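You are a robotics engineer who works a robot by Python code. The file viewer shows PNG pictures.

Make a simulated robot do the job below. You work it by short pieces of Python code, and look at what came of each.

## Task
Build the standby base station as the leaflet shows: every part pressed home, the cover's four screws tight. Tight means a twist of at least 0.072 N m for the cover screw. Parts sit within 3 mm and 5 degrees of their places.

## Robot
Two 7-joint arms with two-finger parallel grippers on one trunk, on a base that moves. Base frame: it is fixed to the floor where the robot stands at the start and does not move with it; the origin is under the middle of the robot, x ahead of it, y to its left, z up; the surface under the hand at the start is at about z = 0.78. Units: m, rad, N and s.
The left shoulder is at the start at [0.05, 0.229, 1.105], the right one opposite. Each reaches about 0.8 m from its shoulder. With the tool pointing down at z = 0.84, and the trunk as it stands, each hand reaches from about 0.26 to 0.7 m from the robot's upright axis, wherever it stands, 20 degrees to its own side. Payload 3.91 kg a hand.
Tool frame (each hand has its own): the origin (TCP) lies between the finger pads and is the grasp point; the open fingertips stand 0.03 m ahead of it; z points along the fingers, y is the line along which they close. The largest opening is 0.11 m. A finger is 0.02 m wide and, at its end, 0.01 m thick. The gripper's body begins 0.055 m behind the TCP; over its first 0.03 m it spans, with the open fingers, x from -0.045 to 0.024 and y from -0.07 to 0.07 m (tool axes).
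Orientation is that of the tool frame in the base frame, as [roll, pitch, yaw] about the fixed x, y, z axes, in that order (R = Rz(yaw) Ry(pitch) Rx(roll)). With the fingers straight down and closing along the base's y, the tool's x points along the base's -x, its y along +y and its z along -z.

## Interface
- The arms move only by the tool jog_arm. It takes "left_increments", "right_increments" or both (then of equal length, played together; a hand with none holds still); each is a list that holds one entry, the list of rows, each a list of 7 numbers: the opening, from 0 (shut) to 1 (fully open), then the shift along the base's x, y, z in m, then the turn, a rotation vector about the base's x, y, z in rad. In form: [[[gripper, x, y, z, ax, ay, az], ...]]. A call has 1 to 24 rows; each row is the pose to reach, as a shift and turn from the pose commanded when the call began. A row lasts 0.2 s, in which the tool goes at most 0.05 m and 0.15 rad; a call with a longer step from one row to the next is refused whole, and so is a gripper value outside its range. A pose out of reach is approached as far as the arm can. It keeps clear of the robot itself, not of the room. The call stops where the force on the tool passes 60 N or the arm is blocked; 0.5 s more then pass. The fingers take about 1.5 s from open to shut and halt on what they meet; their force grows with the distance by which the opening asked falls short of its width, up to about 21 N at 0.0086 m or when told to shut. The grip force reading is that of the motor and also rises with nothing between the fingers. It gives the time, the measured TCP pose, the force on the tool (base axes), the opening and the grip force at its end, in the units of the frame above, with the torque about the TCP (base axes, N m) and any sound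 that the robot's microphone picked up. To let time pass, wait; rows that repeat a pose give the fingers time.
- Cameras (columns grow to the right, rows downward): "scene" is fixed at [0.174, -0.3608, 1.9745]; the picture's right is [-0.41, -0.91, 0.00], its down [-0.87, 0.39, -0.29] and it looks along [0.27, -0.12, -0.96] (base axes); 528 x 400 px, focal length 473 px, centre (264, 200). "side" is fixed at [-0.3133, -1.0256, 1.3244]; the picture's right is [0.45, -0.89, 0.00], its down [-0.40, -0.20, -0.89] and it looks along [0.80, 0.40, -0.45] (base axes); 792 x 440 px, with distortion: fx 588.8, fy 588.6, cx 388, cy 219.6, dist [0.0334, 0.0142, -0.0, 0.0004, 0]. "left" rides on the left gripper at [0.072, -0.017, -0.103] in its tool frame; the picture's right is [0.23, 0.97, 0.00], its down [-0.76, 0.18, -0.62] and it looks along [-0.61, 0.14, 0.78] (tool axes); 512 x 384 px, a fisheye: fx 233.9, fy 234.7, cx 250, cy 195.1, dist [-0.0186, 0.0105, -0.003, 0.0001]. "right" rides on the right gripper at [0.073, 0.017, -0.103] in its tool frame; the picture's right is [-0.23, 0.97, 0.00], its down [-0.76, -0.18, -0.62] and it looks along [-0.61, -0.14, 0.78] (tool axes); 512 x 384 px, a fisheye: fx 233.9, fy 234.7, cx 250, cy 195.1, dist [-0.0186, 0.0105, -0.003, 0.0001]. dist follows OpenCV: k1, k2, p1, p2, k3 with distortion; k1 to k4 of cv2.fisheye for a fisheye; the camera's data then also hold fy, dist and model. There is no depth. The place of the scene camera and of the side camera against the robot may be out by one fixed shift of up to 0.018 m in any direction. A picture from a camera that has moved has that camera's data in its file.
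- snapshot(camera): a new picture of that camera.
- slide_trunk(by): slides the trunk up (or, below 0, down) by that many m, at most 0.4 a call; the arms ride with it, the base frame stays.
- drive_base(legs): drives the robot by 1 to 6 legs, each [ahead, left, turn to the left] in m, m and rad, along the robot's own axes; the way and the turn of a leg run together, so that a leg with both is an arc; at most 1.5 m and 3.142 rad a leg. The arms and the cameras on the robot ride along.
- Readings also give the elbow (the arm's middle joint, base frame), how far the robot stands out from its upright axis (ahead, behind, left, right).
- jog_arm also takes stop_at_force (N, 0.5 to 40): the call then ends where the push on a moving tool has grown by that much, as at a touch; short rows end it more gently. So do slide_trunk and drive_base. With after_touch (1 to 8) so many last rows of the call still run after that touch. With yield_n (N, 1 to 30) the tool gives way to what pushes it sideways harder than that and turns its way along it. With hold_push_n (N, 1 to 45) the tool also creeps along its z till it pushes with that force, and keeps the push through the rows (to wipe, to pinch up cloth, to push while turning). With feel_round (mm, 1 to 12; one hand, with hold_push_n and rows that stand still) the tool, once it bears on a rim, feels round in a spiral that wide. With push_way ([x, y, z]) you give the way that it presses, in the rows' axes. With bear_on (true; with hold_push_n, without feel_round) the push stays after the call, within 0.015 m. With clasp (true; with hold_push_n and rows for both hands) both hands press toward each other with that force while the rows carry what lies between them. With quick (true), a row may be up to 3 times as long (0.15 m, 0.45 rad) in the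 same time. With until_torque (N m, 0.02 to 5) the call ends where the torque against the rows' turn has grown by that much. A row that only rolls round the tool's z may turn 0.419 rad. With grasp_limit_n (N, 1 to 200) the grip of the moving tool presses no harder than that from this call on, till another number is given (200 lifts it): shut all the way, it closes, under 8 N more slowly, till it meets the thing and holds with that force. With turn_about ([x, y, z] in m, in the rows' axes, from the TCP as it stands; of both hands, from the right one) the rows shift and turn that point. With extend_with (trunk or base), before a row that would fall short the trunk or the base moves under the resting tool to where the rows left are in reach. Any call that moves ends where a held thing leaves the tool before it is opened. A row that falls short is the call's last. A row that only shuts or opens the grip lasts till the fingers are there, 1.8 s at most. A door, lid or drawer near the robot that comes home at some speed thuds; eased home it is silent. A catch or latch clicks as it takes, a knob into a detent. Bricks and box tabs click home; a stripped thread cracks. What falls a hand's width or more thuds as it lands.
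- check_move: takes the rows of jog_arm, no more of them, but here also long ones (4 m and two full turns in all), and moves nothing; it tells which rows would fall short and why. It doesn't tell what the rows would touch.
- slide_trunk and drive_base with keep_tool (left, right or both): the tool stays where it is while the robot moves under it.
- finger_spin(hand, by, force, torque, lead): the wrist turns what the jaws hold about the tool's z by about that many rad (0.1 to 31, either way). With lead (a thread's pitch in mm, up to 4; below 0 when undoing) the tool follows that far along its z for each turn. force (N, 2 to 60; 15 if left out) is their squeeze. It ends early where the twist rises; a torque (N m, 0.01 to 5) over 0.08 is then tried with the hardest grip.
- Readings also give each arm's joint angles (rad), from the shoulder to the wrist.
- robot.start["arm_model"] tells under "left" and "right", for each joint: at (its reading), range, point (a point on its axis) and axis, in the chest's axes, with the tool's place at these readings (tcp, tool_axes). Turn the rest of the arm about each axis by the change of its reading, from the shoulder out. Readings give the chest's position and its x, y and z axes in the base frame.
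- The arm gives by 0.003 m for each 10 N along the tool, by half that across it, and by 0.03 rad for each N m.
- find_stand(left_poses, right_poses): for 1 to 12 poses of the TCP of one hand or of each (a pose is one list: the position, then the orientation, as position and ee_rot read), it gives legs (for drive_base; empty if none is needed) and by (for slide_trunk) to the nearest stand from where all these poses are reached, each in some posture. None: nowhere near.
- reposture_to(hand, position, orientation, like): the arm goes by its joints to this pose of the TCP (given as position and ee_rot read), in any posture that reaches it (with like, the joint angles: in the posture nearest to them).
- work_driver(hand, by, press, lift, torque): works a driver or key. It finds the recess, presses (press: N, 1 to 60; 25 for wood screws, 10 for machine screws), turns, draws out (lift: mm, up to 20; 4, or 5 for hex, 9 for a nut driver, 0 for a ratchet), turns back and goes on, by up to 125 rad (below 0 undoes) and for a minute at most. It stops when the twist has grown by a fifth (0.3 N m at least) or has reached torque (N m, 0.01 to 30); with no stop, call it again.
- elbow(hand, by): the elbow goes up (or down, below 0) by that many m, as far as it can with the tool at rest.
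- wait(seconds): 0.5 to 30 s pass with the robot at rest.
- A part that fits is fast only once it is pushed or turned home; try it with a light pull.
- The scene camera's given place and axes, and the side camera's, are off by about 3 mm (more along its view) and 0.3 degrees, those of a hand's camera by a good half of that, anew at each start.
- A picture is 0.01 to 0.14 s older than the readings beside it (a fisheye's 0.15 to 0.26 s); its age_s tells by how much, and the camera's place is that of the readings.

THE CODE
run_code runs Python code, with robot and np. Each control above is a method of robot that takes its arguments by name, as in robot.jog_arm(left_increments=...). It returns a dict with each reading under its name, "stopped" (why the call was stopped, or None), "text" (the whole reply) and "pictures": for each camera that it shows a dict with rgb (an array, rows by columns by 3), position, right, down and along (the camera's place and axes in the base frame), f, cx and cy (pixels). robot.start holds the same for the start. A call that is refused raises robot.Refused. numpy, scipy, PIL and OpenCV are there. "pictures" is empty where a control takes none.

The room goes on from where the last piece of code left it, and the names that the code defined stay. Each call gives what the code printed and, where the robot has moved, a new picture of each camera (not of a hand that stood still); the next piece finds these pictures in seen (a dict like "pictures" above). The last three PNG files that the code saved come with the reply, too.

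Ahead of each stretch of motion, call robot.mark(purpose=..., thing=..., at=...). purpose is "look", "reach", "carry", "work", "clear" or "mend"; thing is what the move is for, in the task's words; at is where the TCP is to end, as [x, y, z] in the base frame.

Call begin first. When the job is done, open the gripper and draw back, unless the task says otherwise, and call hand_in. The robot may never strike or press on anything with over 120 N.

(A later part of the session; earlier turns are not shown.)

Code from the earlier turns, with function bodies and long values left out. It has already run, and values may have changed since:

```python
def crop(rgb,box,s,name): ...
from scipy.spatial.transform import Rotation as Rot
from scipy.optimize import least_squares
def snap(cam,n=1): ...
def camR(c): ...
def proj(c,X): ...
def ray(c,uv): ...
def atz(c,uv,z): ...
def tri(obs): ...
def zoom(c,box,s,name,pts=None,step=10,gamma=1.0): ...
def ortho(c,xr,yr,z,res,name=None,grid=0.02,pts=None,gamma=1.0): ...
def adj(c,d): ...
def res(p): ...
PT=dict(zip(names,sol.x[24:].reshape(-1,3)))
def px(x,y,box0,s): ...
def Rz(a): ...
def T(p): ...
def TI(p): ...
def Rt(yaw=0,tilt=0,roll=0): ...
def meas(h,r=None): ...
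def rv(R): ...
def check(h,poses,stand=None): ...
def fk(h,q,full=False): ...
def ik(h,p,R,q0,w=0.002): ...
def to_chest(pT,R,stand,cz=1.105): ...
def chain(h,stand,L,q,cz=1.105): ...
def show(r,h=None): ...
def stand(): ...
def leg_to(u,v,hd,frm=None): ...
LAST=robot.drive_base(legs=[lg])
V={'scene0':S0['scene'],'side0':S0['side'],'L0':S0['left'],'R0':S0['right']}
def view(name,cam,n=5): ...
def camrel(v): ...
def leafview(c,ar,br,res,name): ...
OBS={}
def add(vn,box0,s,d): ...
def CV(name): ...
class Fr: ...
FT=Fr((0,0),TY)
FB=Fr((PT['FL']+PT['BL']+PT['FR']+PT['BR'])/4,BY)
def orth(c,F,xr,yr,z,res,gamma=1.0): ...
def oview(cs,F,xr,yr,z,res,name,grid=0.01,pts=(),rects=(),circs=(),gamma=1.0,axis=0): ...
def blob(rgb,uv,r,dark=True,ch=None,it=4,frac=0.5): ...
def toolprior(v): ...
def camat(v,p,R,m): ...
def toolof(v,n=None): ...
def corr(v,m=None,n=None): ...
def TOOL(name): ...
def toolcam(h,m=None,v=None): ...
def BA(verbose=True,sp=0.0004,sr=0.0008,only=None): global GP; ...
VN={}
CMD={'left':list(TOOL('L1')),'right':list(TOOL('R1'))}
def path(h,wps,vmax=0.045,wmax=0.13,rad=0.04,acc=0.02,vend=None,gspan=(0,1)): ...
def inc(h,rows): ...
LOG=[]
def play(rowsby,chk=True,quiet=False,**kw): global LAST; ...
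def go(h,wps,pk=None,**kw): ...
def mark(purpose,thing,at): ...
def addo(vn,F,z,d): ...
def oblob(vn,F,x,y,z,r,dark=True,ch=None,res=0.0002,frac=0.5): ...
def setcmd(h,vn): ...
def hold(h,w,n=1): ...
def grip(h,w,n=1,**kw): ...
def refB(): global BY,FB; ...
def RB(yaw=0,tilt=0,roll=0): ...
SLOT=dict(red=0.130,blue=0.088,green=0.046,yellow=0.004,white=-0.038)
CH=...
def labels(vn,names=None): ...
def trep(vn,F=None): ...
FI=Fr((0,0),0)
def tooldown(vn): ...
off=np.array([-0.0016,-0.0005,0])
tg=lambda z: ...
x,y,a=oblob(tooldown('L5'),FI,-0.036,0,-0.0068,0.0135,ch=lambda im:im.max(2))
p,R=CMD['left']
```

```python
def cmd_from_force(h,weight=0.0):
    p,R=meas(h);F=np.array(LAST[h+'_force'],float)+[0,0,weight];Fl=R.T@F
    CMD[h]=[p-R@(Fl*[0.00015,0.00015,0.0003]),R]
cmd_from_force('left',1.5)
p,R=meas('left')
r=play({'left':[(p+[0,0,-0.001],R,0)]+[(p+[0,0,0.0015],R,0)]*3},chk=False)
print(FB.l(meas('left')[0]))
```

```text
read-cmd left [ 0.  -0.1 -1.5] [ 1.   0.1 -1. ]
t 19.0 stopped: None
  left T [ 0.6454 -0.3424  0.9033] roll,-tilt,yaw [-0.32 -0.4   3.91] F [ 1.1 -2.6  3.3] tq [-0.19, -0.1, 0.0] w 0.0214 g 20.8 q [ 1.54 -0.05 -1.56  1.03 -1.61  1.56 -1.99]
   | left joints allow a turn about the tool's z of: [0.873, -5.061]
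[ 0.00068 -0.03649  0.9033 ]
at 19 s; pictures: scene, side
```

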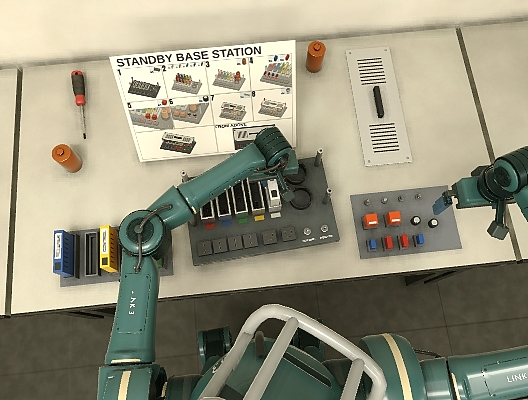

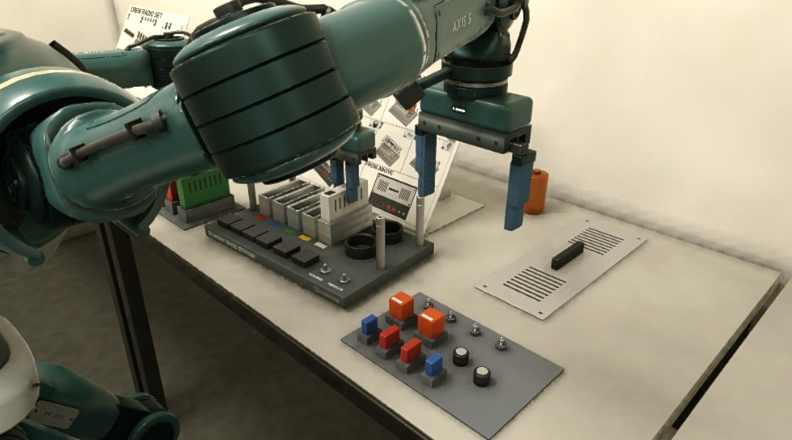

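```python
p,R=CMD['left']
r=play({'left':[(p+[0,0,0.0045],R,0)]*3},chk=False)
z=meas('left')[0][2];print(z)
if z<0.9045 and LAST['left_force'][2]<-2:
    p,R=meas('left');CMD['left']=[p+[0,0,0.002],R]
    mark('clear','the white card',p+[0,0,0.05])
    grip('left',0.032,quiet=True)
    mark('reach','the yellow card',TI((0.5312,0.0622,0.884)))
    p=CMD['left'][0]
    go('left',[(p+[0,0,0.065],RB(),0.032),(TI((0.54,0.04,0.965)),Rt(),0.04),(TI((0.5312,0.0622,0.925)),Rt(),0.04)],pk=dict(rad=[0.02,0.025]))
    view('L6','left',3)
    d={}
    for n,v in [('bSq',0.170),('ySq',0.062),('rSq',0.008),('gSq',-0.047)]:
        x,y,a=oblob('L6',FT,0.495,v,0.8757,0.0135,ch=lambda im:im.max(2));print(n,x,y,a*1e6,T(PT[n]));d[n]=(x,y)
    addo('L6',FT,0.8757,d)
```

```text
read-cmd left [ 0.  -0.1 -6. ] [ 1.8  3.1 -2. ]
t 19.7 stopped: None
  left T [ 0.6454 -0.3424  0.9033] roll,-tilt,yaw [-0.26 -0.23  3.86] F [ 1.4 -2.4 -4.4] tq [-0.26, -0.14, 0.01] w 0.0214 g 20.5 q [ 1.54 -0.05 -1.56  1.03 -1.6   1.56 -1.99]
   | left joints allow a turn about the tool's z of: [0.873, -5.061]
0.9033
  read-cmd left [-1.7 -0.2 -0.2] [ 4.6 -1.  -1.7]
t 23.5 stopped: None
  left T [0.5295 0.062  0.9248] roll,-tilt,yaw [ 0.26 -0.06 -0.1 ] F [-0.3 -0.2  0.5] tq [-0.01, 0.01, -0.01] w 0.0407 g 0.1 q [ 1.49  1.28 -1.45  1.98 -1.58  1.62 -2.43]
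   | left joints allow a turn about the tool's z of: [0.524, -5.411]
bSq 0.4937502859852598 0.1696998202722322 254.08 [0.49423 0.16936 0.87555]
ySq 0.49365278127452733 0.06292546745144285 237.72000000000003 [0.49379 0.06152 0.87599]
rSq 0.4936155384534819 0.0096491331585493 238.92000000000002 [0.49363 0.0078  0.87591]
gSq 0.4934749117423202 -0.04347977968929137 246.76 [ 0.49365 -0.04692  0.87518]
at 24 s; pictures: scene, left, side
```

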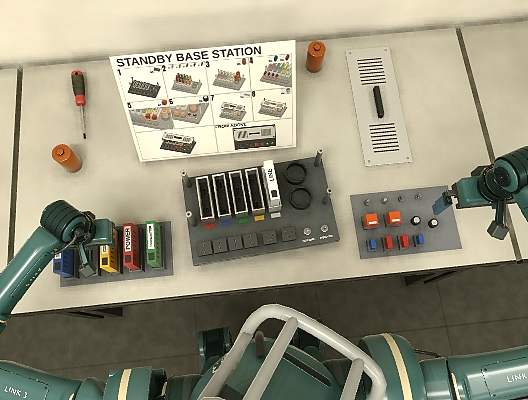

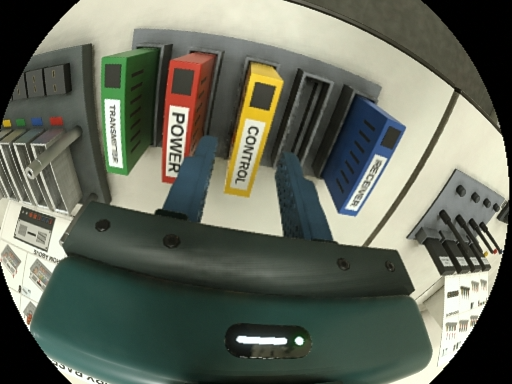

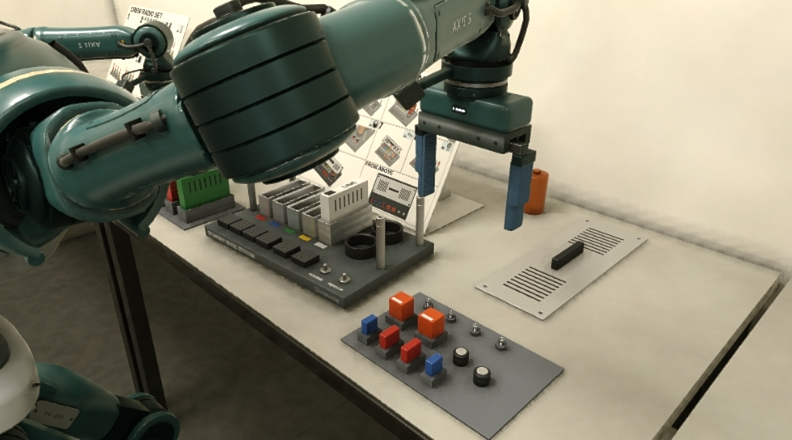

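```python
def pnp(vn,sp=0.001,sr=0.002,names=None):
    v=V[vn];ns=[n for n in OBS if vn in OBS[n] and n in PT and (names is None or n in names)];X=np.array([PT[n] for n in ns]);uv=np.array([OBS[n][vn] for n in ns])
    f=lambda n:np.r_[(proj(corr(v,None,n),X)-uv).ravel()/0.25,n[:3]/sp,n[3:]/sr]
    s=least_squares(f,np.zeros(6),x_scale=0.001,loss='soft_l1',f_scale=2);VN[vn]=s.x
    print(vn,'pnp',len(ns),'pts rms px %.2f'%(0.25*np.sqrt(np.mean(s.fun[:-6]**2))),'shift T',np.round(T(s.x[:3])*1000,1),np.round(T(s.x[3:])*1000,1))
labels('L5');
def posts(vn,names=('FL','BL','FR','BR')):
    for n in names:
        q=FB.l(PT[n]);c=CV(vn);uv=proj(c,PT[n])[0]
        if not(8<uv[0]<504 and 8<uv[1]<376): continue
        try:
            x,y,a=oblob(vn,FB,q[0],q[1],q[2],0.005,res=0.0001)
            if 4<a*1e6<30: addo(vn,FB,q[2],{n:(x,y)})
            else: print('odd post',vn,n,a*1e6)
        except Exception as e: print('post',n,e)
pnp('L5');posts('L5');pnp('L5');posts('L4')
BA(sp=0.0008,sr=0.0015);refB()
for n in ['bSq','ySq','rSq','gSq']: print(n,T(PT[n]))
trep('L6',FT);trep('L5');trep('L4');print(T(CMD['left'][0]))
for k in V:
    if 'tooldiff' in V[k]: print(k,np.round(T(V[k]['tooldiff'][0])*1000,1),np.round(T(V[k]['tooldiff'][1])*1000,1))
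```

```text
L5 pnp 5 pts rms px 0.05 shift T [ 0.3 -0.  -0.9] [-0.3 -0.4 -0.6]
L5 pnp 9 pts rms px 0.11 shift T [ 0.4  0.3 -1.2] [-1.4 -0.1  0.1]
scene [ 2.05  8.64  7.05 -1.37 -1.44  6.27] +- [2.97 3.5  1.69 2.99 2.47 1.05]
side [-3.1  13.52 -0.9  -0.58  2.85 -1.7 ] +- [1.62 2.41 1.93 2.28 1.45 1.58]
left [-1.45  1.1   0.77 -1.43  2.12 -0.96] +- [0.86 0.42 0.92 1.2  1.77 1.1 ]
right [ 1.17  0.52 -1.02 -0.56 -0.11 -0.78] +- [0.87 0.48 0.92 1.21 1.69 1.2 ]
gripper screws [ 0.02098 -0.06332  0.04697  0.02577] [ 0.1  0.1  0.  -0.1 -0.1 -0.   0.   0. ] [ 0.   0.1 -0.1  0.  -0.1 -0.2  0.2  0.2]
L0 rms 0.17 [-0.53  0.65  0.3   0.24  0.36  0.24] []
L1 rms 0.14 [0.21 1.29 0.47 0.4  0.12 1.51] []
L2 rms 0.08 [-0.38  0.08 -1.61  0.56 -0.32 -0.43] []
L3 rms 0.04 [ 0.37  0.17  0.03 -0.06  0.02  0.43] []
L4 rms 0.13 [ 0.37 -1.2   1.37  0.17  0.29 -0.83] []
L5 rms 0.05 [ 0.48 -0.05 -0.76 -0.33  0.02 -0.05] []
L6 rms 0.12 [-0.47 -1.08  1.19 -0.43  0.32 -0.6 ] []
R0 rms 0.25 [ 0.37 -0.2  -0.65  0.49 -0.57 -0.04] [('knob1', [-0.4, 0.7]), ('sWfl', [-1.1, -0.2])]
R1 rms 0.17 [-0.35  0.33 -0.26 -0.2   0.55  0.28] []
scene0 rms 0.18  []
scene1 rms 0.17  []
side0 rms 0.22  [('sWfr', [-0.9, 0.1])]
B 3.8091500244229093 [ 0.64294 -0.30609  0.     ]
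bSq [0.49451 0.16914 0.87595]
ySq [0.49426 0.06189 0.87591]
rSq [0.49416 0.00821 0.87577]
gSq [ 0.49425 -0.0463   0.87476]
L6 tool [0.5296 0.0607 0.926 ] [ 0.18  0.04 -0.18]
L5 tool [ 0.001  -0.0369  0.9028] [-0.4  -0.35  0.08]
L4 tool [ 0.0016 -0.0404  0.9629] [-0.09  0.18  0.28]
[0.5312 0.0622 0.925 ]
L0 [ 0.3 -1.1 -1.1] [ 1.5  1.8 -1.6]
R0 [ 0.4 -0.9  2.1] [-0.9 -0.2  2.9]
L1 [ 0.4 -0.4  0.6] [-0.8 -0.5 -3.5]
R1 [ 0.1 -2.6  1.8] [ 1.  -0.4  2.1]
L2 [ 0.7 -0.   0.6] [0.4 0.2 0.2]
L3 [ 0.4 -0.4  0.7] [ 0.8  0.9 -2. ]
L4 [ 0.5  1.  -0.8] [-0.2 -0.3 -0.4]
L5 [ 1.1 -1.4  0.5] [-0.2  1.9 -2.7]
L6 [ 0.4 -0.1 -0.1] [-1.8  3.  -1.6]
at 24 s; pictures: none, as the robot has not moved
```

```python
SQ=dict(blue='bSq',yellow='ySq',red='rSq',green='gSq')
def cardpos(c,z): q=T(PT[SQ[c]]);return TI((q[0]+0.036,q[1],z))
def card_pick_carry(c,vn,vn2):
    setcmd('left',vn);pg=cardpos(c,0.8835)
    mark('reach','the %s card'%c,pg)
    rows=path('left',[(pg,Rt(),0.036)]);rows+=[(pg,Rt(),0.0)]
    r=play({'left':rows})
    assert r and not r['stopped'] and 0.02<r['left_gripper_width']<0.023
    ph=FB.w((0.0005,SLOT[c]+0.0005,0.948))
    mark('carry','the %s card'%c,FB.w((0,SLOT[c],0.903)))
    r=go('left',[(pg+[0,0,0.135],Rt(),0),(ph+[0,0,0.072],RB(),0),(ph,RB(),0)],pk=dict(rad=[0.03,0.016]))
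    assert r and not r['stopped']
    view(vn2,'left',3);labels(vn2);pnp(vn2);posts(vn2);pnp(vn2);trep(vn2)
    x,y,a=oblob(tooldown(vn2),FI,-0.036,0,-0.0075,0.0135,ch=lambda im:im.max(2))
    s=np.sqrt(248e-6/a);cp=tooldown(vn2)['position'];q=cp+(np.array([x,y,-0.0075])-cp)*s
    print('square in tool',np.round([x,y,a*1e3],4),'scaled',np.round(q,4))
    return np.array([q[0]+0.036,y,q[2]])
off=card_pick_carry('yellow','L6','L7')
zoom(V['L7'],(120,0,400,250),4,'a.png',step=20,gamma=0.8)
```

```text
read-cmd left [-0.6 -0.7 -2.8] [ 4.6  1.  -1.7]
t 25.2 stopped: None
  left T [0.5297 0.0612 0.8807] roll,-tilt,yaw [ 0.26  0.06 -0.1 ] F [-0.6  0.6  0.1] tq [-0.02, 0.02, -0.04] w 0.0218 g 21.2 q [ 1.44  1.28 -1.53  1.97 -1.64  1.51 -2.44]
   | left joints allow a turn about the tool's z of: [0.524, -5.411]
  read-cmd left [ 1.7  1.1 -2.1] [ 1.7 -0.9 -1.2]
t 28.6 stopped: None
  left T [ 0.6449 -0.3005  0.9459] roll,-tilt,yaw [ 0.09 -0.06  3.74] F [-0.3 -1.5 -1.5] tq [0.0, 0.03, 0.01] w 0.0218 g 21.1 q [ 1.61  0.09 -1.52  1.18 -1.56  1.63 -1.98]
   | left joints allow a turn about the tool's z of: [0.873, -4.887]
L7 pnp 5 pts rms px 0.07 shift T [-0.9  0.2  3. ] [ 0.7  1.  -0.1]
L7 pnp 9 pts rms px 0.10 shift T [-0.9  0.1  3.3] [ 1.   1.  -0.1]
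L7 tool [0.0014 0.0056 0.9494] [ 0.14  0.05 -0.17]
square in tool [-0.0346 -0.0002  0.2563] scaled [-0.0352 -0.0004 -0.0057]
at 29 s; pictures: scene, left, side, a.png
```

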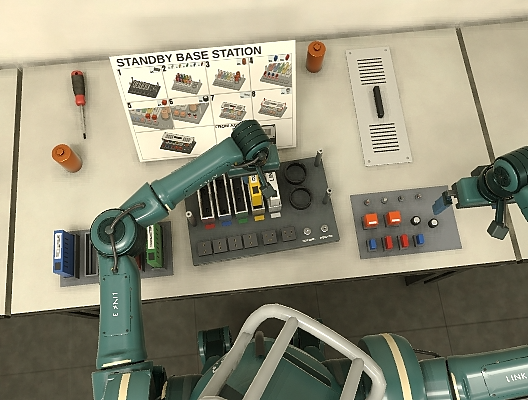

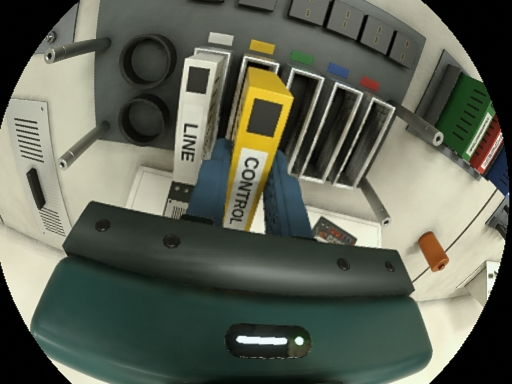

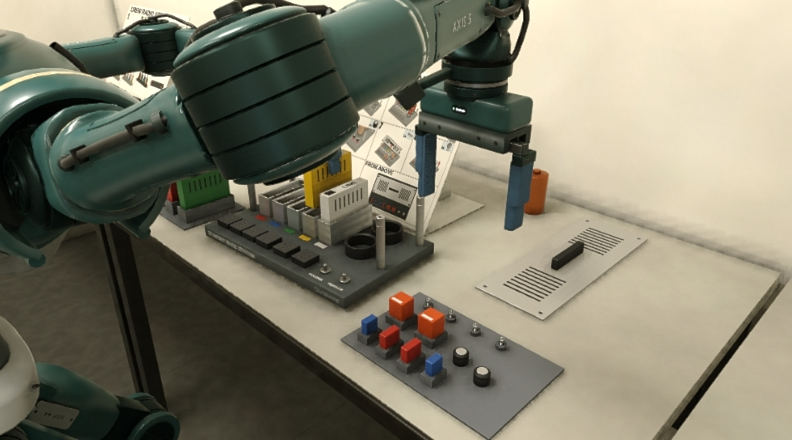

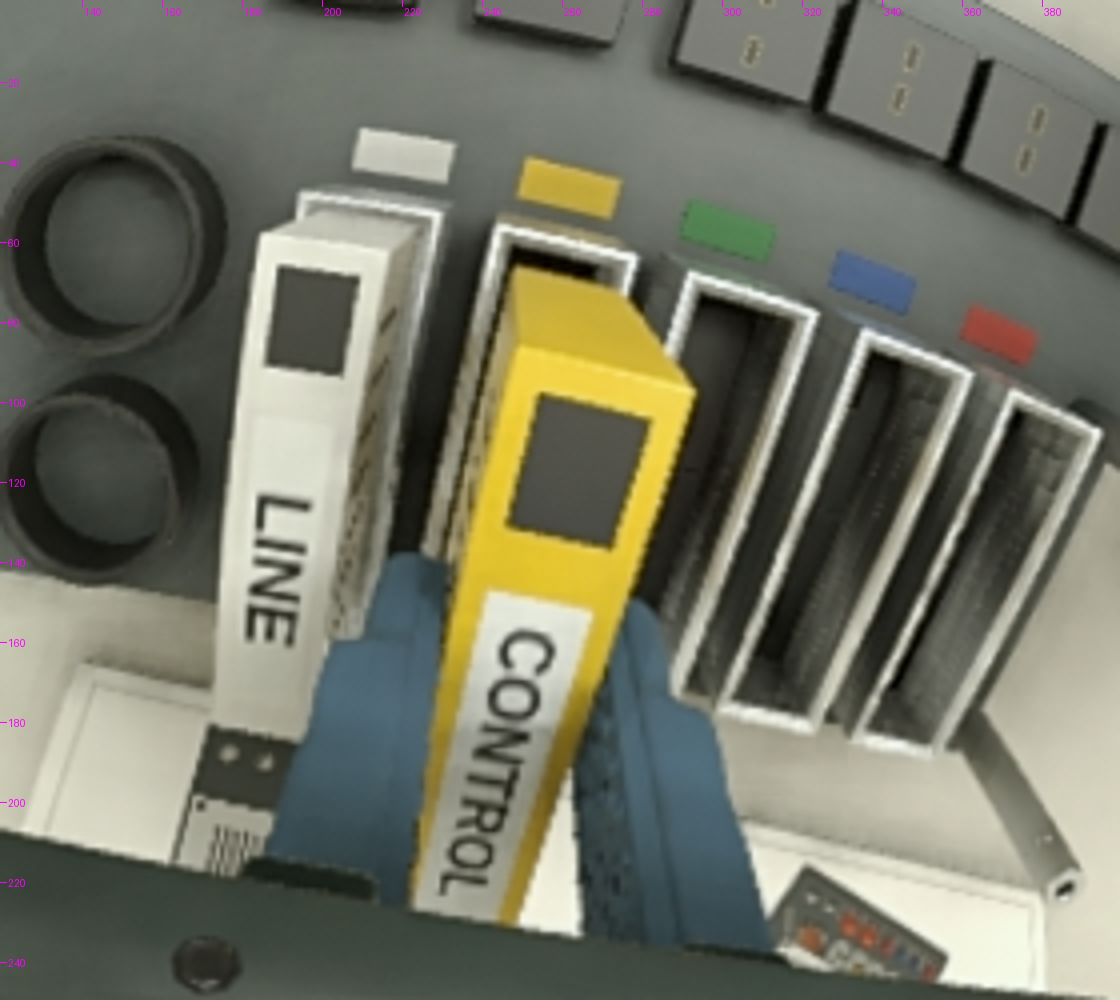

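```python
def heard(): return [l for l in LAST['text'].split('\n') if l.startswith('heard')]
def card_insert(c,vn,off):
    setcmd('left',vn);zs=0.8965-off[2]
    tg=lambda z:FB.w(np.array([-off[0],SLOT[c]-off[1],z]))
    mark('carry','the %s card'%c,tg(zs))
    r=go('left',[(tg(zs+0.038),RB(),0),(tg(zs+0.010),RB(),0)],pk=dict(vmax=0.005,rad=0.004),stop_at_force=7)
    if r['stopped'] and meas('left')[0][2]>zs+0.016: print('STOPPED HIGH');return False
    mark('work','press the %s card home'%c,tg(zs))
    r=grip('left',0,7,hold_push_n=25);snapd=bool(heard());p1=meas('left')[0];print('z',p1[2],'expected',zs)
    if not snapd: return False
    p,R=CMD['left'];up=(r['left_force'][2]+6)/1.9*0.001
    r=play({'left':[(p+[0,0,up*0.6],R,0)]+[(p+[0,0,up],R,0)]*3},chk=False)
    p2=meas('left')[0];print('pull',r['left_force'][2],'moved mm',(p2-p1)[2]*1000)
    CMD['left']=[p2+[0,0,-r['left_force'][2]*0.0005],meas('left')[1]]
    return (p2-p1)[2]<0.001
def card_next(cprev,c,vn):
    p=CMD['left'][0];mark('clear','the %s card'%cprev,p+[0,0,0.05])
    grip('left',0.031,quiet=True)
    mark('reach','the %s card'%c,cardpos(c,0.8835));h=cardpos(c,0.925)
    go('left',[(p+[0,0,0.065],RB(),0.031),(h+TI((0.005,-0.015,0.04)),Rt(),0.04),(h,Rt(),0.04)],pk=dict(rad=[0.02,0.025]))
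    view(vn,'left',3);d={}
    for k in LEFTCARDS:
        n=SQ[k];q=T(PT[n])
        x,y,a=oblob(vn,FT,q[0],q[1],q[2],0.0145,ch=lambda im:im.max(2));addo(vn,FT,q[2],{n:(x,y)});print(n,round(a*1e6),end=' ')
    pnp(vn,sp=0.0015);posts(vn,('FL',));pnp(vn,sp=0.0015);trep(vn,FT);print(T(cardpos(c,0)))
ok=card_insert('yellow','L7',off);print(ok)
if ok:
    LEFTCARDS=['blue','red','green'];card_next('yellow','green','L8')
```

```text
read-cmd left [-0.  -0.7 -1.1] [-0.6 -0.   1.8]
t 30.5 stopped: None
  left T [ 0.6418 -0.3027  0.9111] roll,-tilt,yaw [-0.03  0.    3.91] F [-0.9 -1.8  2.3] tq [-0.12, 0.07, -0.1] w 0.0218 g 20.8 q [ 1.55  0.09 -1.56  1.19 -1.59  1.58 -1.97]
   | left joints allow a turn about the tool's z of: [0.873, -4.887]
t 32.1 stopped: None
  left T [ 0.6411 -0.3007  0.9035] roll,-tilt,yaw [-0.03 -0.17  4.14] F [-1.6 -0.1 22.8] tq [0.1, 0.1, -0.06] w 0.0218 g 21.3 q [ 1.54  0.09 -1.56  1.19 -1.6   1.56 -1.97]
   | left joints allow a turn about the tool's z of: [0.873, -4.887]
   | heard: snap
z 0.9035 expected 0.9022043967997292
  read-cmd left [  0.1  -0.1 -15.1] [1.1 1.1 0. ]
t 33.0 stopped: None
  left T [ 0.6413 -0.3007  0.9036] roll,-tilt,yaw [ 0.03 -0.11  4.14] F [-0.8  0.2 -7.6] tq [-0.14, -0.07, -0.04] w 0.0218 g 21.5 q [ 1.54  0.09 -1.56  1.2  -1.6   1.57 -1.96]
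   | left joints allow a turn about the tool's z of: [1.047, -4.887]
pull -7.6 moved mm 0.09999999999998899
True
  read-cmd left [ 1.6 -0.5 -2.3] [-4.6  2.  -2.7]
t 37.0 stopped: None
  left T [ 0.5319 -0.0468  0.9227] roll,-tilt,yaw [-0.26  0.11 -0.15] F [-0.1 -0.4  0.1] tq [-0.03, -0.03, -0.02] w 0.0397 g 0.2 q [ 1.51  1.02 -1.47  2.05 -1.57  1.62 -2.11]
   | left joints allow a turn about the tool's z of: [0.873, -5.061]
bSq 275 rSq 247 gSq 251 L8 pnp 3 pts rms px 0.27 shift T [-1.6  1.6 -0.1] [-1.5  0.1 -1.5]
L8 pnp 4 pts rms px 0.24 shift T [-1.5  1.6 -0. ] [-1.7  0.  -1. ]
L8 tool [ 0.5305 -0.0447  0.9228] [-0.37  0.13 -0.17]
[ 0.53025 -0.0463   0.     ]
at 37 s; pictures: scene, left, side
```

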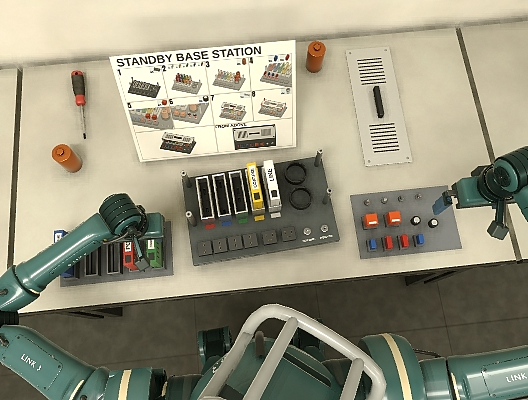

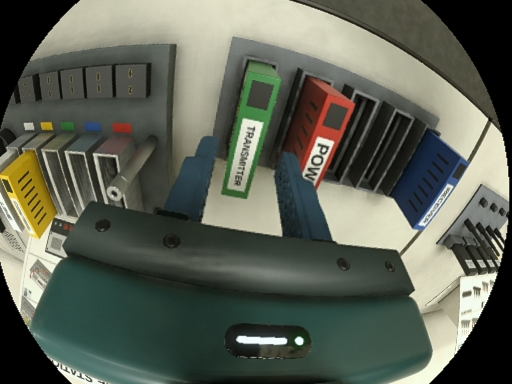

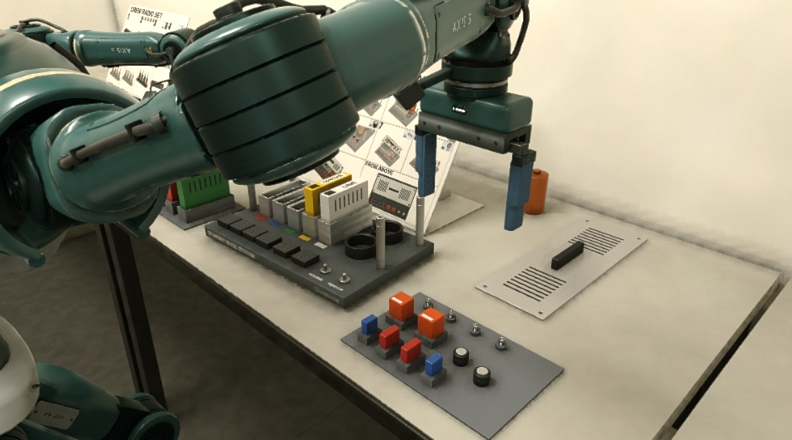

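```python
def labels(vn,names=None):
    d={}
    for n in names or CH:
        q=FB.l(PT[n])
        try: x,y,a=oblob(vn,FB,q[0],q[1],q[2],0.0165,dark=False,ch=CH[n])
        except Exception as e: print('no label',n);continue
        if not 240<a*1e6<320: print('odd',vn,n,round(a*1e6));continue
        d[n]=(x,y);addo(vn,FB,q[2],{n:(x,y)})
    return d
off=card_pick_carry('green','L8','L9')
p,R=TOOL('L9');e=FB.l(p)[:2]+off[:2]-[0,SLOT['green']];print('error',e)
if np.abs(e).max()<0.005 and abs(off[1])<0.001:
    ok=card_insert('green','L9',off);print(ok)
    if ok:
        LEFTCARDS=['blue','red'];card_next('green','blue','L10')
```

```text
read-cmd left [-0.5 -1.8 -0.4] [1.6 2.  0.3]
t 38.7 stopped: None
  left T [ 0.5298 -0.0481  0.8831] roll,-tilt,yaw [0.09 0.11 0.02] F [ 0.4  0.  -1. ] tq [0.02, 0.03, 0.01] w 0.0214 g 21.0 q [ 1.47  1.   -1.55  2.04 -1.65  1.54 -2.1 ]
   | left joints allow a turn about the tool's z of: [0.873, -5.061]
  read-cmd left [ 0.8 -3.   1.7] [1.5 2.1 1.8]
t 41.5 stopped: None
  left T [ 0.6411 -0.2627  0.9497] roll,-tilt,yaw [0.09 0.11 3.91] F [-0.1  0.7 -1.7] tq [0.0, 0.0, 0.0] w 0.0214 g 20.8 q [ 1.61  0.21 -1.51  1.3  -1.55  1.65 -1.97]
   | left joints allow a turn about the tool's z of: [0.873, -4.887]
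L9 pnp 5 pts rms px 0.04 shift T [-0.4  0.2  0.7] [0.2 0.4 0.2]
code19:11: RuntimeWarning: divide by zero encountered in divide
  pk=np.percentile(s[d<0.5*r],85);bg=np.median(s[(d>0.8*r)&(d<r)]);t=(s-bg)/(pk-bg)
code19:11: RuntimeWarning: invalid value encountered in divide
  pk=np.percentile(s[d<0.5*r],85);bg=np.median(s[(d>0.8*r)&(d<r)]);t=(s-bg)/(pk-bg)
L9 pnp 9 pts rms px 0.51 shift T [-0.2  0.3  0.8] [-0.5  1.6  1.5]
L9 tool [0.0008 0.0434 0.9506] [0.17 0.17 0.22]
square in tool [-0.037  -0.0006  0.2482] scaled [-0.037  -0.0006 -0.0075]
error [-0.00023 -0.00321]
t 43.2 stopped: stopped in row 6 (left hand): the force on the tool changed by as much as was asked; the commanded pose now lies on the row's line, as far along as the tool got
  left T [ 0.6397 -0.2573  0.9334] roll,-tilt,yaw [0.03 0.11 3.8 ] F [ 0.7 -0.7 -1.4] tq [-0.06, -0.02, -0.02] w 0.0214 g 20.9 q [ 1.59  0.22 -1.52  1.31 -1.57  1.62 -1.98]
   | left joints allow a turn about the tool's z of: [0.873, -4.887]
   | stopped in row 6 (left hand): the force on the tool changed by as much as was asked; the commanded pose now lies on the row's line, as far along as the tool got
STOPPED HIGH
False
at 43 s; pictures: scene, left, side
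```

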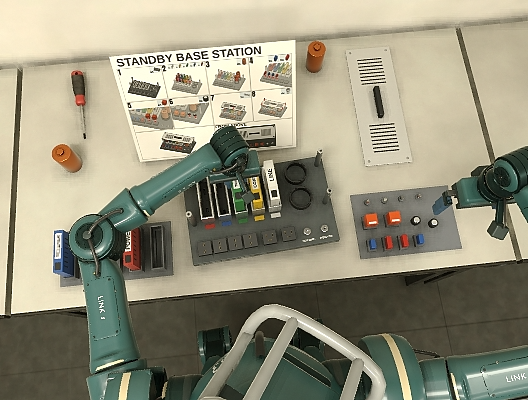

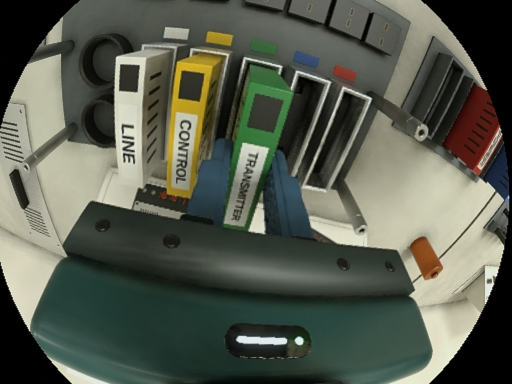

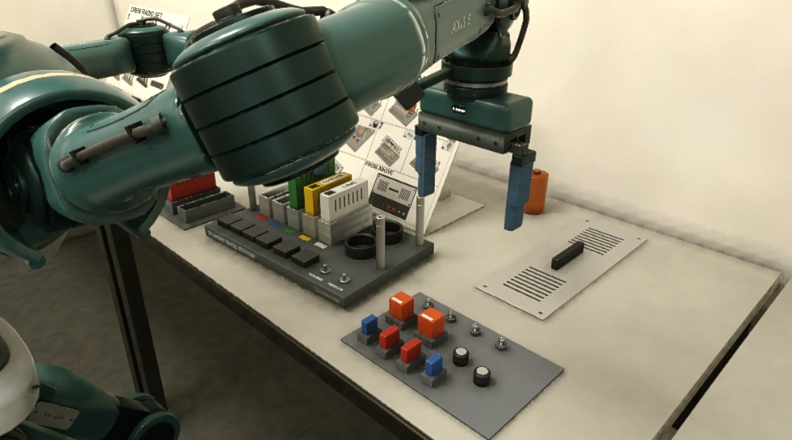

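```python
OBS['FR'].pop('L9',None);pnp('L9');trep('L9')
view('L10','left',3);labels('L10');pnp('L10');posts('L10',('FL','BL','BR'));pnp('L10');trep('L10')
x,y,a=oblob(tooldown('L10'),FI,-0.036,0,-0.0075,0.0135,ch=lambda im:im.max(2));print(x,y,a*1e6)
oview(['L10'],FB,(-0.075,0.0),(0.0,0.11),0.846,0.0001,'a.png',rects=[(0,y,0.1,0.022) for y in SLOT.values()],gamma=0.8)
for h,dp,dr in LOG: print(h,np.round(T(dp)*1000,1),np.round(T(dr)*1000,1))
```

```text
L9 pnp 8 pts rms px 0.05 shift T [-0.5  0.3  0.7] [ 0.  -0.2  0.2]
L9 tool [0.0005 0.0433 0.9505] [0.19 0.06 0.14]
L10 pnp 5 pts rms px 0.05 shift T [ 1.2 -0.7 -0.9] [-0.5 -0.8  0.5]
L10 pnp 8 pts rms px 0.10 shift T [ 1.1 -0.4 -1. ] [-2.2 -1.6  0.6]
L10 tool [0.0016 0.0479 0.932 ] [-0.04  0.05  0.04]
-0.03701085248508524 -0.0005635048072846837 248.20000000000002
left [-0.6  0.8  0.3] [ 1.6 -2.  -3.7]
left [-0.  -1.  -2.1] [-0.4 -0.   5.3]
left [ 0.  -1.1 -0.1] [-1.8  2.9  7.1]
left [ 0.  -0.1 -1.5] [0. 0. 0.]
left [ 0.  -0.1 -1.5] [ 1.   0.1 -1. ]
left [ 0.  -0.1 -6. ] [ 1.8  3.1 -2. ]
left [ 0.6  0.4 -0.2] [2.6 6.2 0. ]
left [-1.7 -0.2 -0.2] [ 4.6 -1.  -1.7]
left [-0.6 -0.7 -2.8] [ 4.6  1.  -1.7]
left [ 1.7  1.1 -2.1] [ 1.7 -0.9 -1.2]
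left [-0.  -0.7 -1.1] [-0.6 -0.   1.8]
left [  0.1  -0.1 -15.1] [1.1 1.1 0. ]
left [ 1.7 -1.2 -4.1] [0. 0. 0.]
left [ 1.6 -0.5 -2.3] [-4.6  2.  -2.7]
left [-0.5 -1.8 -0.4] [1.6 2.  0.3]
left [ 0.8 -3.   1.7] [1.5 2.1 1.8]
at 43 s; pictures: a.png
```

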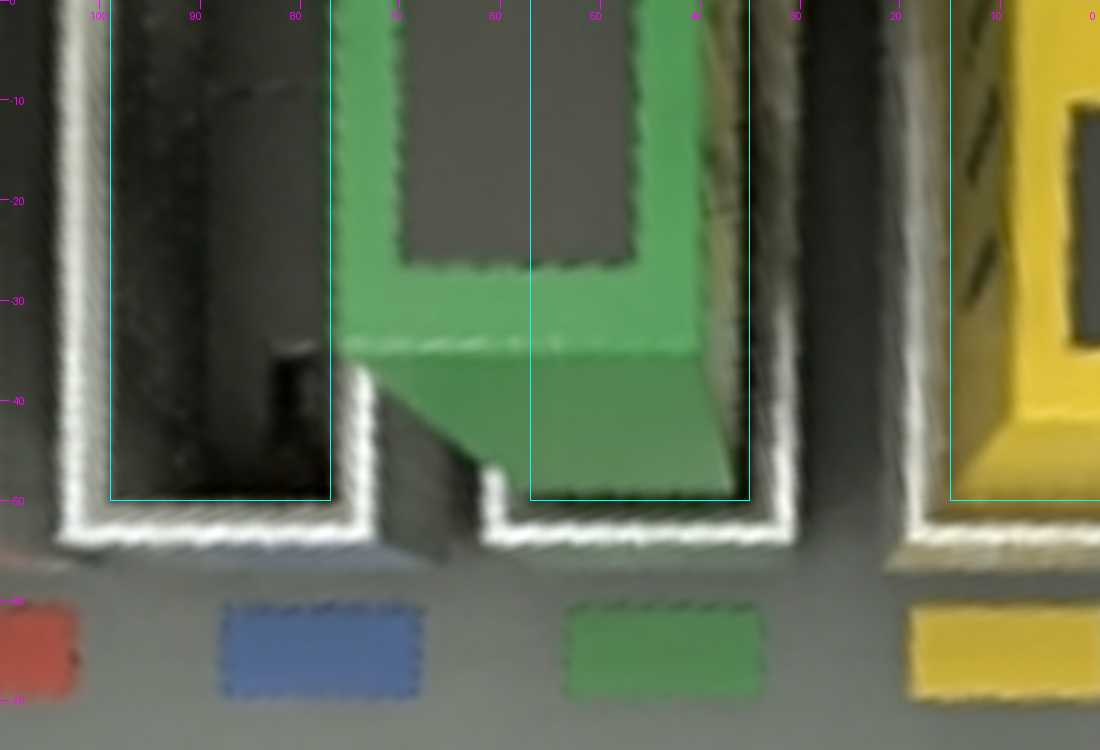

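```python
def card_insert(c,vn,off,gain=0.7,ff=12):
    p,R=TOOL(vn);CMD['left']=[CMD['left'][0]+gain*(p-CMD['left'][0]),Rot.from_rotvec(gain*rv(R@CMD['left'][1].T)).as_matrix()@CMD['left'][1]]
    zs=0.8965-off[2]
    tg=lambda z:FB.w(np.array([-off[0],SLOT[c]-off[1],z]))
    mark('carry','the %s card'%c,tg(zs))
    r=go('left',[(tg(min(zs+0.038,CMD['left'][0][2]-0.001)),RB(),0),(tg(zs+0.011),RB(),0)],pk=dict(vmax=0.005,rad=0.004),stop_at_force=ff)
    if r['stopped'] and meas('left')[0][2]>zs+0.016: print('STOPPED HIGH');return False
    mark('work','press the %s card home'%c,tg(zs))
    r=grip('left',0,7,hold_push_n=25);snapd=bool(heard());p1=meas('left')[0];print('z',p1[2],'expected',zs)
    if not snapd: return False
    p,R=CMD['left'];up=(r['left_force'][2]+5)/2.0*0.001
    r=play({'left':[(p+[0,0,up*0.6],R,0)]+[(p+[0,0,up],R,0)]*3},chk=False)
    p2=meas('left')[0];print('pull',r['left_force'][2],'moved mm',(p2-p1)[2]*1000)
    CMD['left']=[p2+[0,0,-r['left_force'][2]*0.0004],meas('left')[1]]
    return (p2-p1)[2]<0.001
ok=card_insert('green','L10',off,gain=1.0);print(ok)
if ok:
    LEFTCARDS=['blue','red'];card_next('green','blue','L11')
```

```text
read-cmd left [1.2 0.8 1.6] [-1.7  0.9 -4.2]
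t 44.3 stopped: None
  left T [ 0.6421 -0.2587  0.9166] roll,-tilt,yaw [-0.09  0.06  3.57] F [ 1.2 -1.7 -1.5] tq [-0.09, 0.04, 0.12] w 0.0214 g 21.3 q [ 1.56  0.22 -1.54  1.31 -1.59  1.59 -1.98]
   | left joints allow a turn about the tool's z of: [0.873, -4.887]
t 46.1 stopped: None
  left T [ 0.6414 -0.26    0.9033] roll,-tilt,yaw [-0.03 -0.52  3.8 ] F [-2.4  0.2 21. ] tq [0.03, 0.04, 0.08] w 0.0215 g 21.4 q [ 1.54  0.22 -1.55  1.31 -1.61  1.57 -1.98]
   | left joints allow a turn about the tool's z of: [0.873, -4.887]
   | heard: snap
z 0.9033 expected 0.9039557801416767
  read-cmd left [  0.1   0.1 -13.1] [-1.1  1.9 -2. ]
t 47.0 stopped: None
  left T [ 0.6415 -0.2599  0.9032] roll,-tilt,yaw [-0.09 -0.4   3.69] F [-1.8 -2.3 -2.6] tq [-0.2, -0.17, 0.04] w 0.0215 g 21.6 q [ 1.54  0.23 -1.55  1.32 -1.61  1.57 -1.98]
   | left joints allow a turn about the tool's z of: [0.873, -4.887]
pull -2.6 moved mm -0.09999999999998899
True
  read-cmd left [ 0.1  1.8 -1.7] [ 3.6  3.  -2.7]
t 51.1 stopped: None
  left T [0.5306 0.1709 0.9233] roll,-tilt,yaw [ 0.21  0.17 -0.15] F [-0.6  0.1 -0.4] tq [-0.03, 0.01, -0.03] w 0.0395 g 0.1 q [ 1.5   1.44 -1.46  1.78 -1.57  1.62 -2.79]
   | left joints allow a turn about the tool's z of: [0.175, -5.76]
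bSq 246 rSq 252 L11 pnp 2 pts rms px 0.01 shift T [-0.8  0.9 -0.8] [ 0.2  0.  -0. ]
L11 pnp 2 pts rms px 0.01 shift T [-0.8  0.9 -0.8] [ 0.2  0.  -0. ]
L11 tool [0.5296 0.1717 0.9233] [ 0.23  0.19 -0.1 ]
[0.53051 0.16914 0.     ]
at 51 s; pictures: scene, left, side
```

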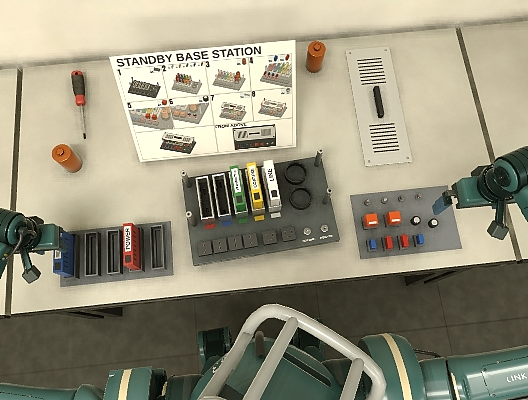

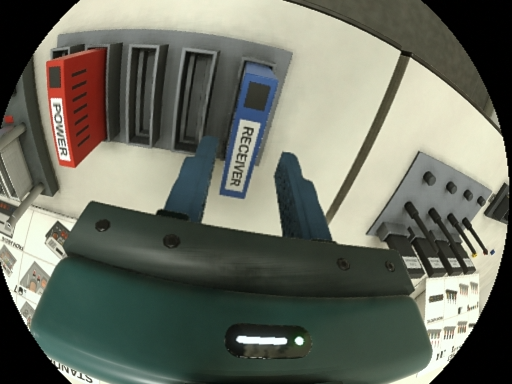

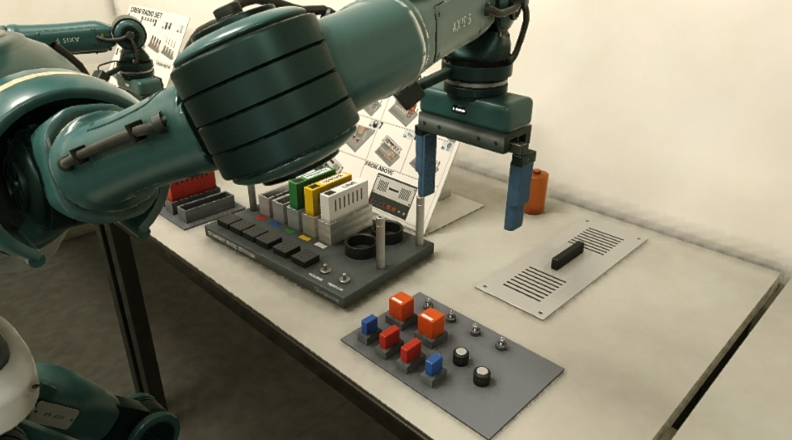

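```python
def setcmd(h,vn,gain=0.6):
    p,R=TOOL(vn);CMD[h]=[CMD[h][0]+gain*(p-CMD[h][0]),Rot.from_rotvec(gain*rv(R@CMD[h][1].T)).as_matrix()@CMD[h][1]]
_posts=posts
def posts(vn,names=('FL','BL','FR','BR')):
    for n in names:
        uv=proj(CV(vn),PT[n])[0]
        if np.hypot(uv[0]-250,uv[1]-195)<255: _posts(vn,(n,))
        if vn in OBS[n] and np.linalg.norm(np.array(OBS[n][vn])-uv)>3: OBS[n].pop(vn);print('drop',n)
off=card_pick_carry('blue','L11','L12')
p,R=TOOL('L12');e=FB.l(p)[:2]+off[:2]-[0,SLOT['blue']];print('error',e)
if np.abs(e).max()<0.005 and abs(off[1])<0.001:
    ok=card_insert('blue','L12',off);print(ok)
    if ok:
        LEFTCARDS=['red'];card_next('blue','red','L13')
```

```text
read-cmd left [ 0.8 -0.7  1.8] [ 3.6  2.  -2.7]
t 52.7 stopped: None
  left T [0.5313 0.1684 0.8853] roll,-tilt,yaw [ 0.21  0.11 -0.15] F [ 0.5  1.  -0.5] tq [-0.02, -0.01, -0.01] w 0.0217 g 20.8 q [ 1.42  1.43 -1.5   1.78 -1.61  1.51 -2.78]
   | left joints allow a turn about the tool's z of: [0.175, -5.76]
  read-cmd left [ 0.9 -0.9  1.4] [ 0.5  2.  -4.2]
t 56.3 stopped: None
  left T [ 0.6384 -0.2187  0.9494] roll,-tilt,yaw [0.03 0.11 3.57] F [-0.6  0.  -1.6] tq [-0.04, 0.0, -0.05] w 0.0217 g 21.0 q [ 1.6   0.34 -1.5   1.41 -1.56  1.66 -2.  ]
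   | left joints allow a turn about the tool's z of: [0.873, -5.061]
L12 pnp 5 pts rms px 0.07 shift T [0.9 0.8 2.2] [ 0.1 -0.1 -0.4]
L12 pnp 8 pts rms px 0.10 shift T [0.8 0.6 2.5] [ 0.2 -1.2 -1.8]
L12 tool [0.0017 0.0878 0.9519] [ 0.08  0.1  -0.33]
square in tool [-0.0364 -0.0009  0.2414] scaled [-0.036  -0.0006 -0.009 ]
error [ 0.00173 -0.00105]
  read-cmd left [-0.  -1.3  0.3] [3.4 2.2 2.8]
t 58.2 stopped: None
  left T [ 0.637  -0.2187  0.9168] roll,-tilt,yaw [0.21 0.11 3.97] F [-0.1  0.4 -1. ] tq [-0.03, 0.07, -0.06] w 0.0217 g 21.0 q [ 1.55  0.35 -1.52  1.43 -1.6   1.61 -1.99]
   | left joints allow a turn about the tool's z of: [0.873, -4.887]
t 59.9 stopped: None
  left T [ 0.638  -0.2187  0.9065] roll,-tilt,yaw [-0.03 -0.4   3.97] F [ 1.1  3.1 21.5] tq [0.08, -0.03, -0.07] w 0.0218 g 21.2 q [ 1.53  0.35 -1.53  1.42 -1.62  1.59 -1.99]
   | left joints allow a turn about the tool's z of: [0.873, -5.061]
   | heard: snap
z 0.9065 expected 0.9054991593695427
  read-cmd left [  0.1   0.1 -13.4] [0. 0. 0.]
t 60.8 stopped: None
  left T [ 0.6381 -0.2186  0.9063] roll,-tilt,yaw [-0.03 -0.4   3.97] F [ 1.4 -0.1 -3.4] tq [-0.13, -0.25, -0.07] w 0.0217 g 21.0 q [ 1.53  0.35 -1.53  1.43 -1.61  1.59 -1.99]
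   | left joints allow a turn about the tool's z of: [0.873, -4.887]
pull -3.4 moved mm -0.19999999999997797
True
  read-cmd left [-2.3  0.2 -1.7] [-0.6  7.   2.3]
t 64.0 stopped: None
  left T [0.5279 0.0084 0.9233] roll,-tilt,yaw [-0.03  0.4   0.13] F [-0.1 -0.7 -0.2] tq [-0.01, 0.03, -0.01] w 0.0399 g 0.0 q [ 1.51  1.16 -1.47  2.03 -1.56  1.63 -2.26]
   | left joints allow a turn about the tool's z of: [0.698, -5.236]
rSq 241 L13 pnp 1 pts rms px 0.01 shift T [0.6 0.5 0.2] [ 0. -0. -0.]
L13 pnp 2 pts rms px 0.02 shift T [0.3 0.4 1.3] [-0.3 -0.1  0.2]
L13 tool [0.5281 0.0084 0.9251] [-0.06  0.4   0.09]
[0.53016 0.00821 0.     ]
at 64 s; pictures: scene, left, side
```

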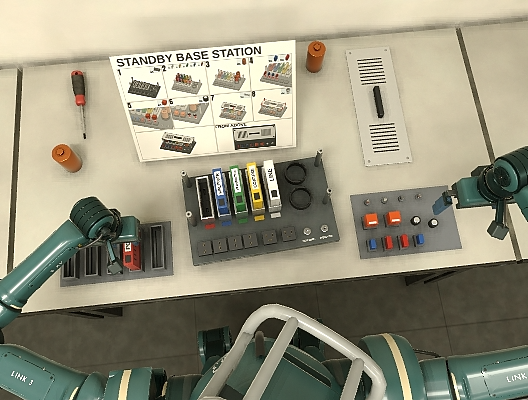

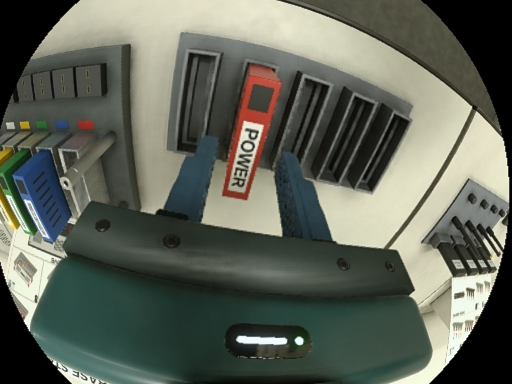

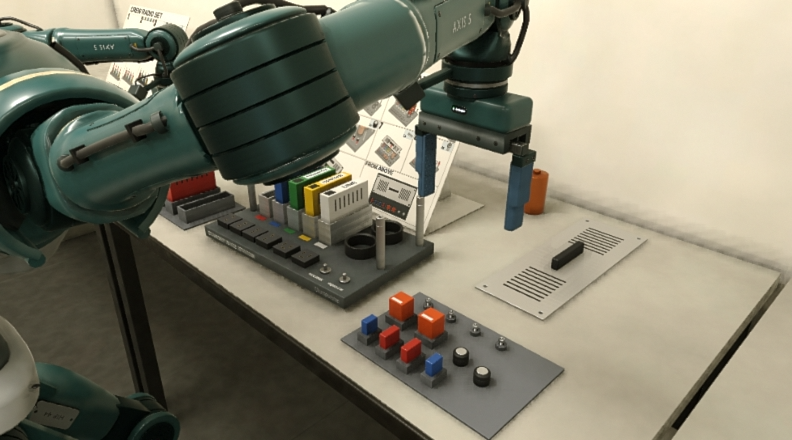

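```python
off=card_pick_carry('red','L13','L14')
p,R=TOOL('L14');e=FB.l(p)[:2]+off[:2]-[0,SLOT['red']];print('error',e)
if np.abs(e).max()<0.005 and abs(off[1])<0.0012:
    ok=card_insert('red','L14',off);print(ok)
```

```text
read-cmd left [ 0.6 -0.1  0.4] [-0.6  7.   2.3]
t 65.7 stopped: None
  left T [0.5307 0.0081 0.8839] roll,-tilt,yaw [-0.03  0.4   0.13] F [ 0.1 -0.3 -0.6] tq [-0.04, -0.06, 0.03] w 0.0216 g 21.3 q [ 1.43  1.15 -1.51  2.02 -1.65  1.54 -2.27]
   | left joints allow a turn about the tool's z of: [0.698, -5.236]
  read-cmd left [-0.1 -1.8 -1.1] [2.2 6.2 0.8]
t 68.3 stopped: None
  left T [ 0.6347 -0.1776  0.9469] roll,-tilt,yaw [0.15 0.34 3.86] F [ 0.1 -0.1 -1.4] tq [0.04, 0.04, -0.05] w 0.0216 g 20.5 q [ 1.6   0.47 -1.49  1.49 -1.55  1.66 -2.04]
   | left joints allow a turn about the tool's z of: [0.873, -5.061]
L14 pnp 5 pts rms px 0.09 shift T [0.2 1.1 3. ] [-0.5  0.3  0.4]
odd post L14 FL 33.7
odd post L14 BL 35.13
L14 pnp 5 pts rms px 0.09 shift T [0.2 1.1 3. ] [-0.5  0.3  0.4]
L14 tool [0.0011 0.1306 0.9502] [0.06 0.34 0.1 ]
square in tool [-0.0359 -0.0004  0.2452] scaled [-0.0357 -0.0003 -0.0081]
error [0.00148 0.0002 ]
  read-cmd left [-1.2  1.  -1.3] [1.2 6.1 0.8]
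t 70.1 stopped: None
  left T [ 0.6327 -0.175   0.9143] roll,-tilt,yaw [0.09 0.34 3.86] F [ 0.1 -1.2 -0.8] tq [-0.03, 0.01, 0.01] w 0.0216 g 21.2 q [ 1.54  0.48 -1.52  1.51 -1.6   1.61 -2.04]
   | left joints allow a turn about the tool's z of: [0.873, -5.061]
t 71.6 stopped: None
  left T [ 0.6334 -0.1771  0.9049] roll,-tilt,yaw [-0.15 -0.46  3.97] F [-0.9 -0.1 20.7] tq [0.09, -0.01, -0.03] w 0.0217 g 21.2 q [ 1.52  0.48 -1.53  1.51 -1.62  1.58 -2.03]
   | left joints allow a turn about the tool's z of: [0.873, -5.061]
   | heard: snap
z 0.9049 expected 0.9046247476411587
  read-cmd left [  0.    0.  -12.9] [0. 0. 0.]
t 72.5 stopped: None
  left T [ 0.6334 -0.1771  0.9049] roll,-tilt,yaw [-0.15 -0.46  3.97] F [ 2.  -0.1 -2.6] tq [-0.16, -0.25, 0.01] w 0.0216 g 21.1 q [ 1.52  0.48 -1.53  1.52 -1.62  1.59 -2.03]
   | left joints allow a turn about the tool's z of: [0.873, -5.061]
pull -2.6 moved mm 0.0
True
at 73 s; pictures: scene, left, side
```

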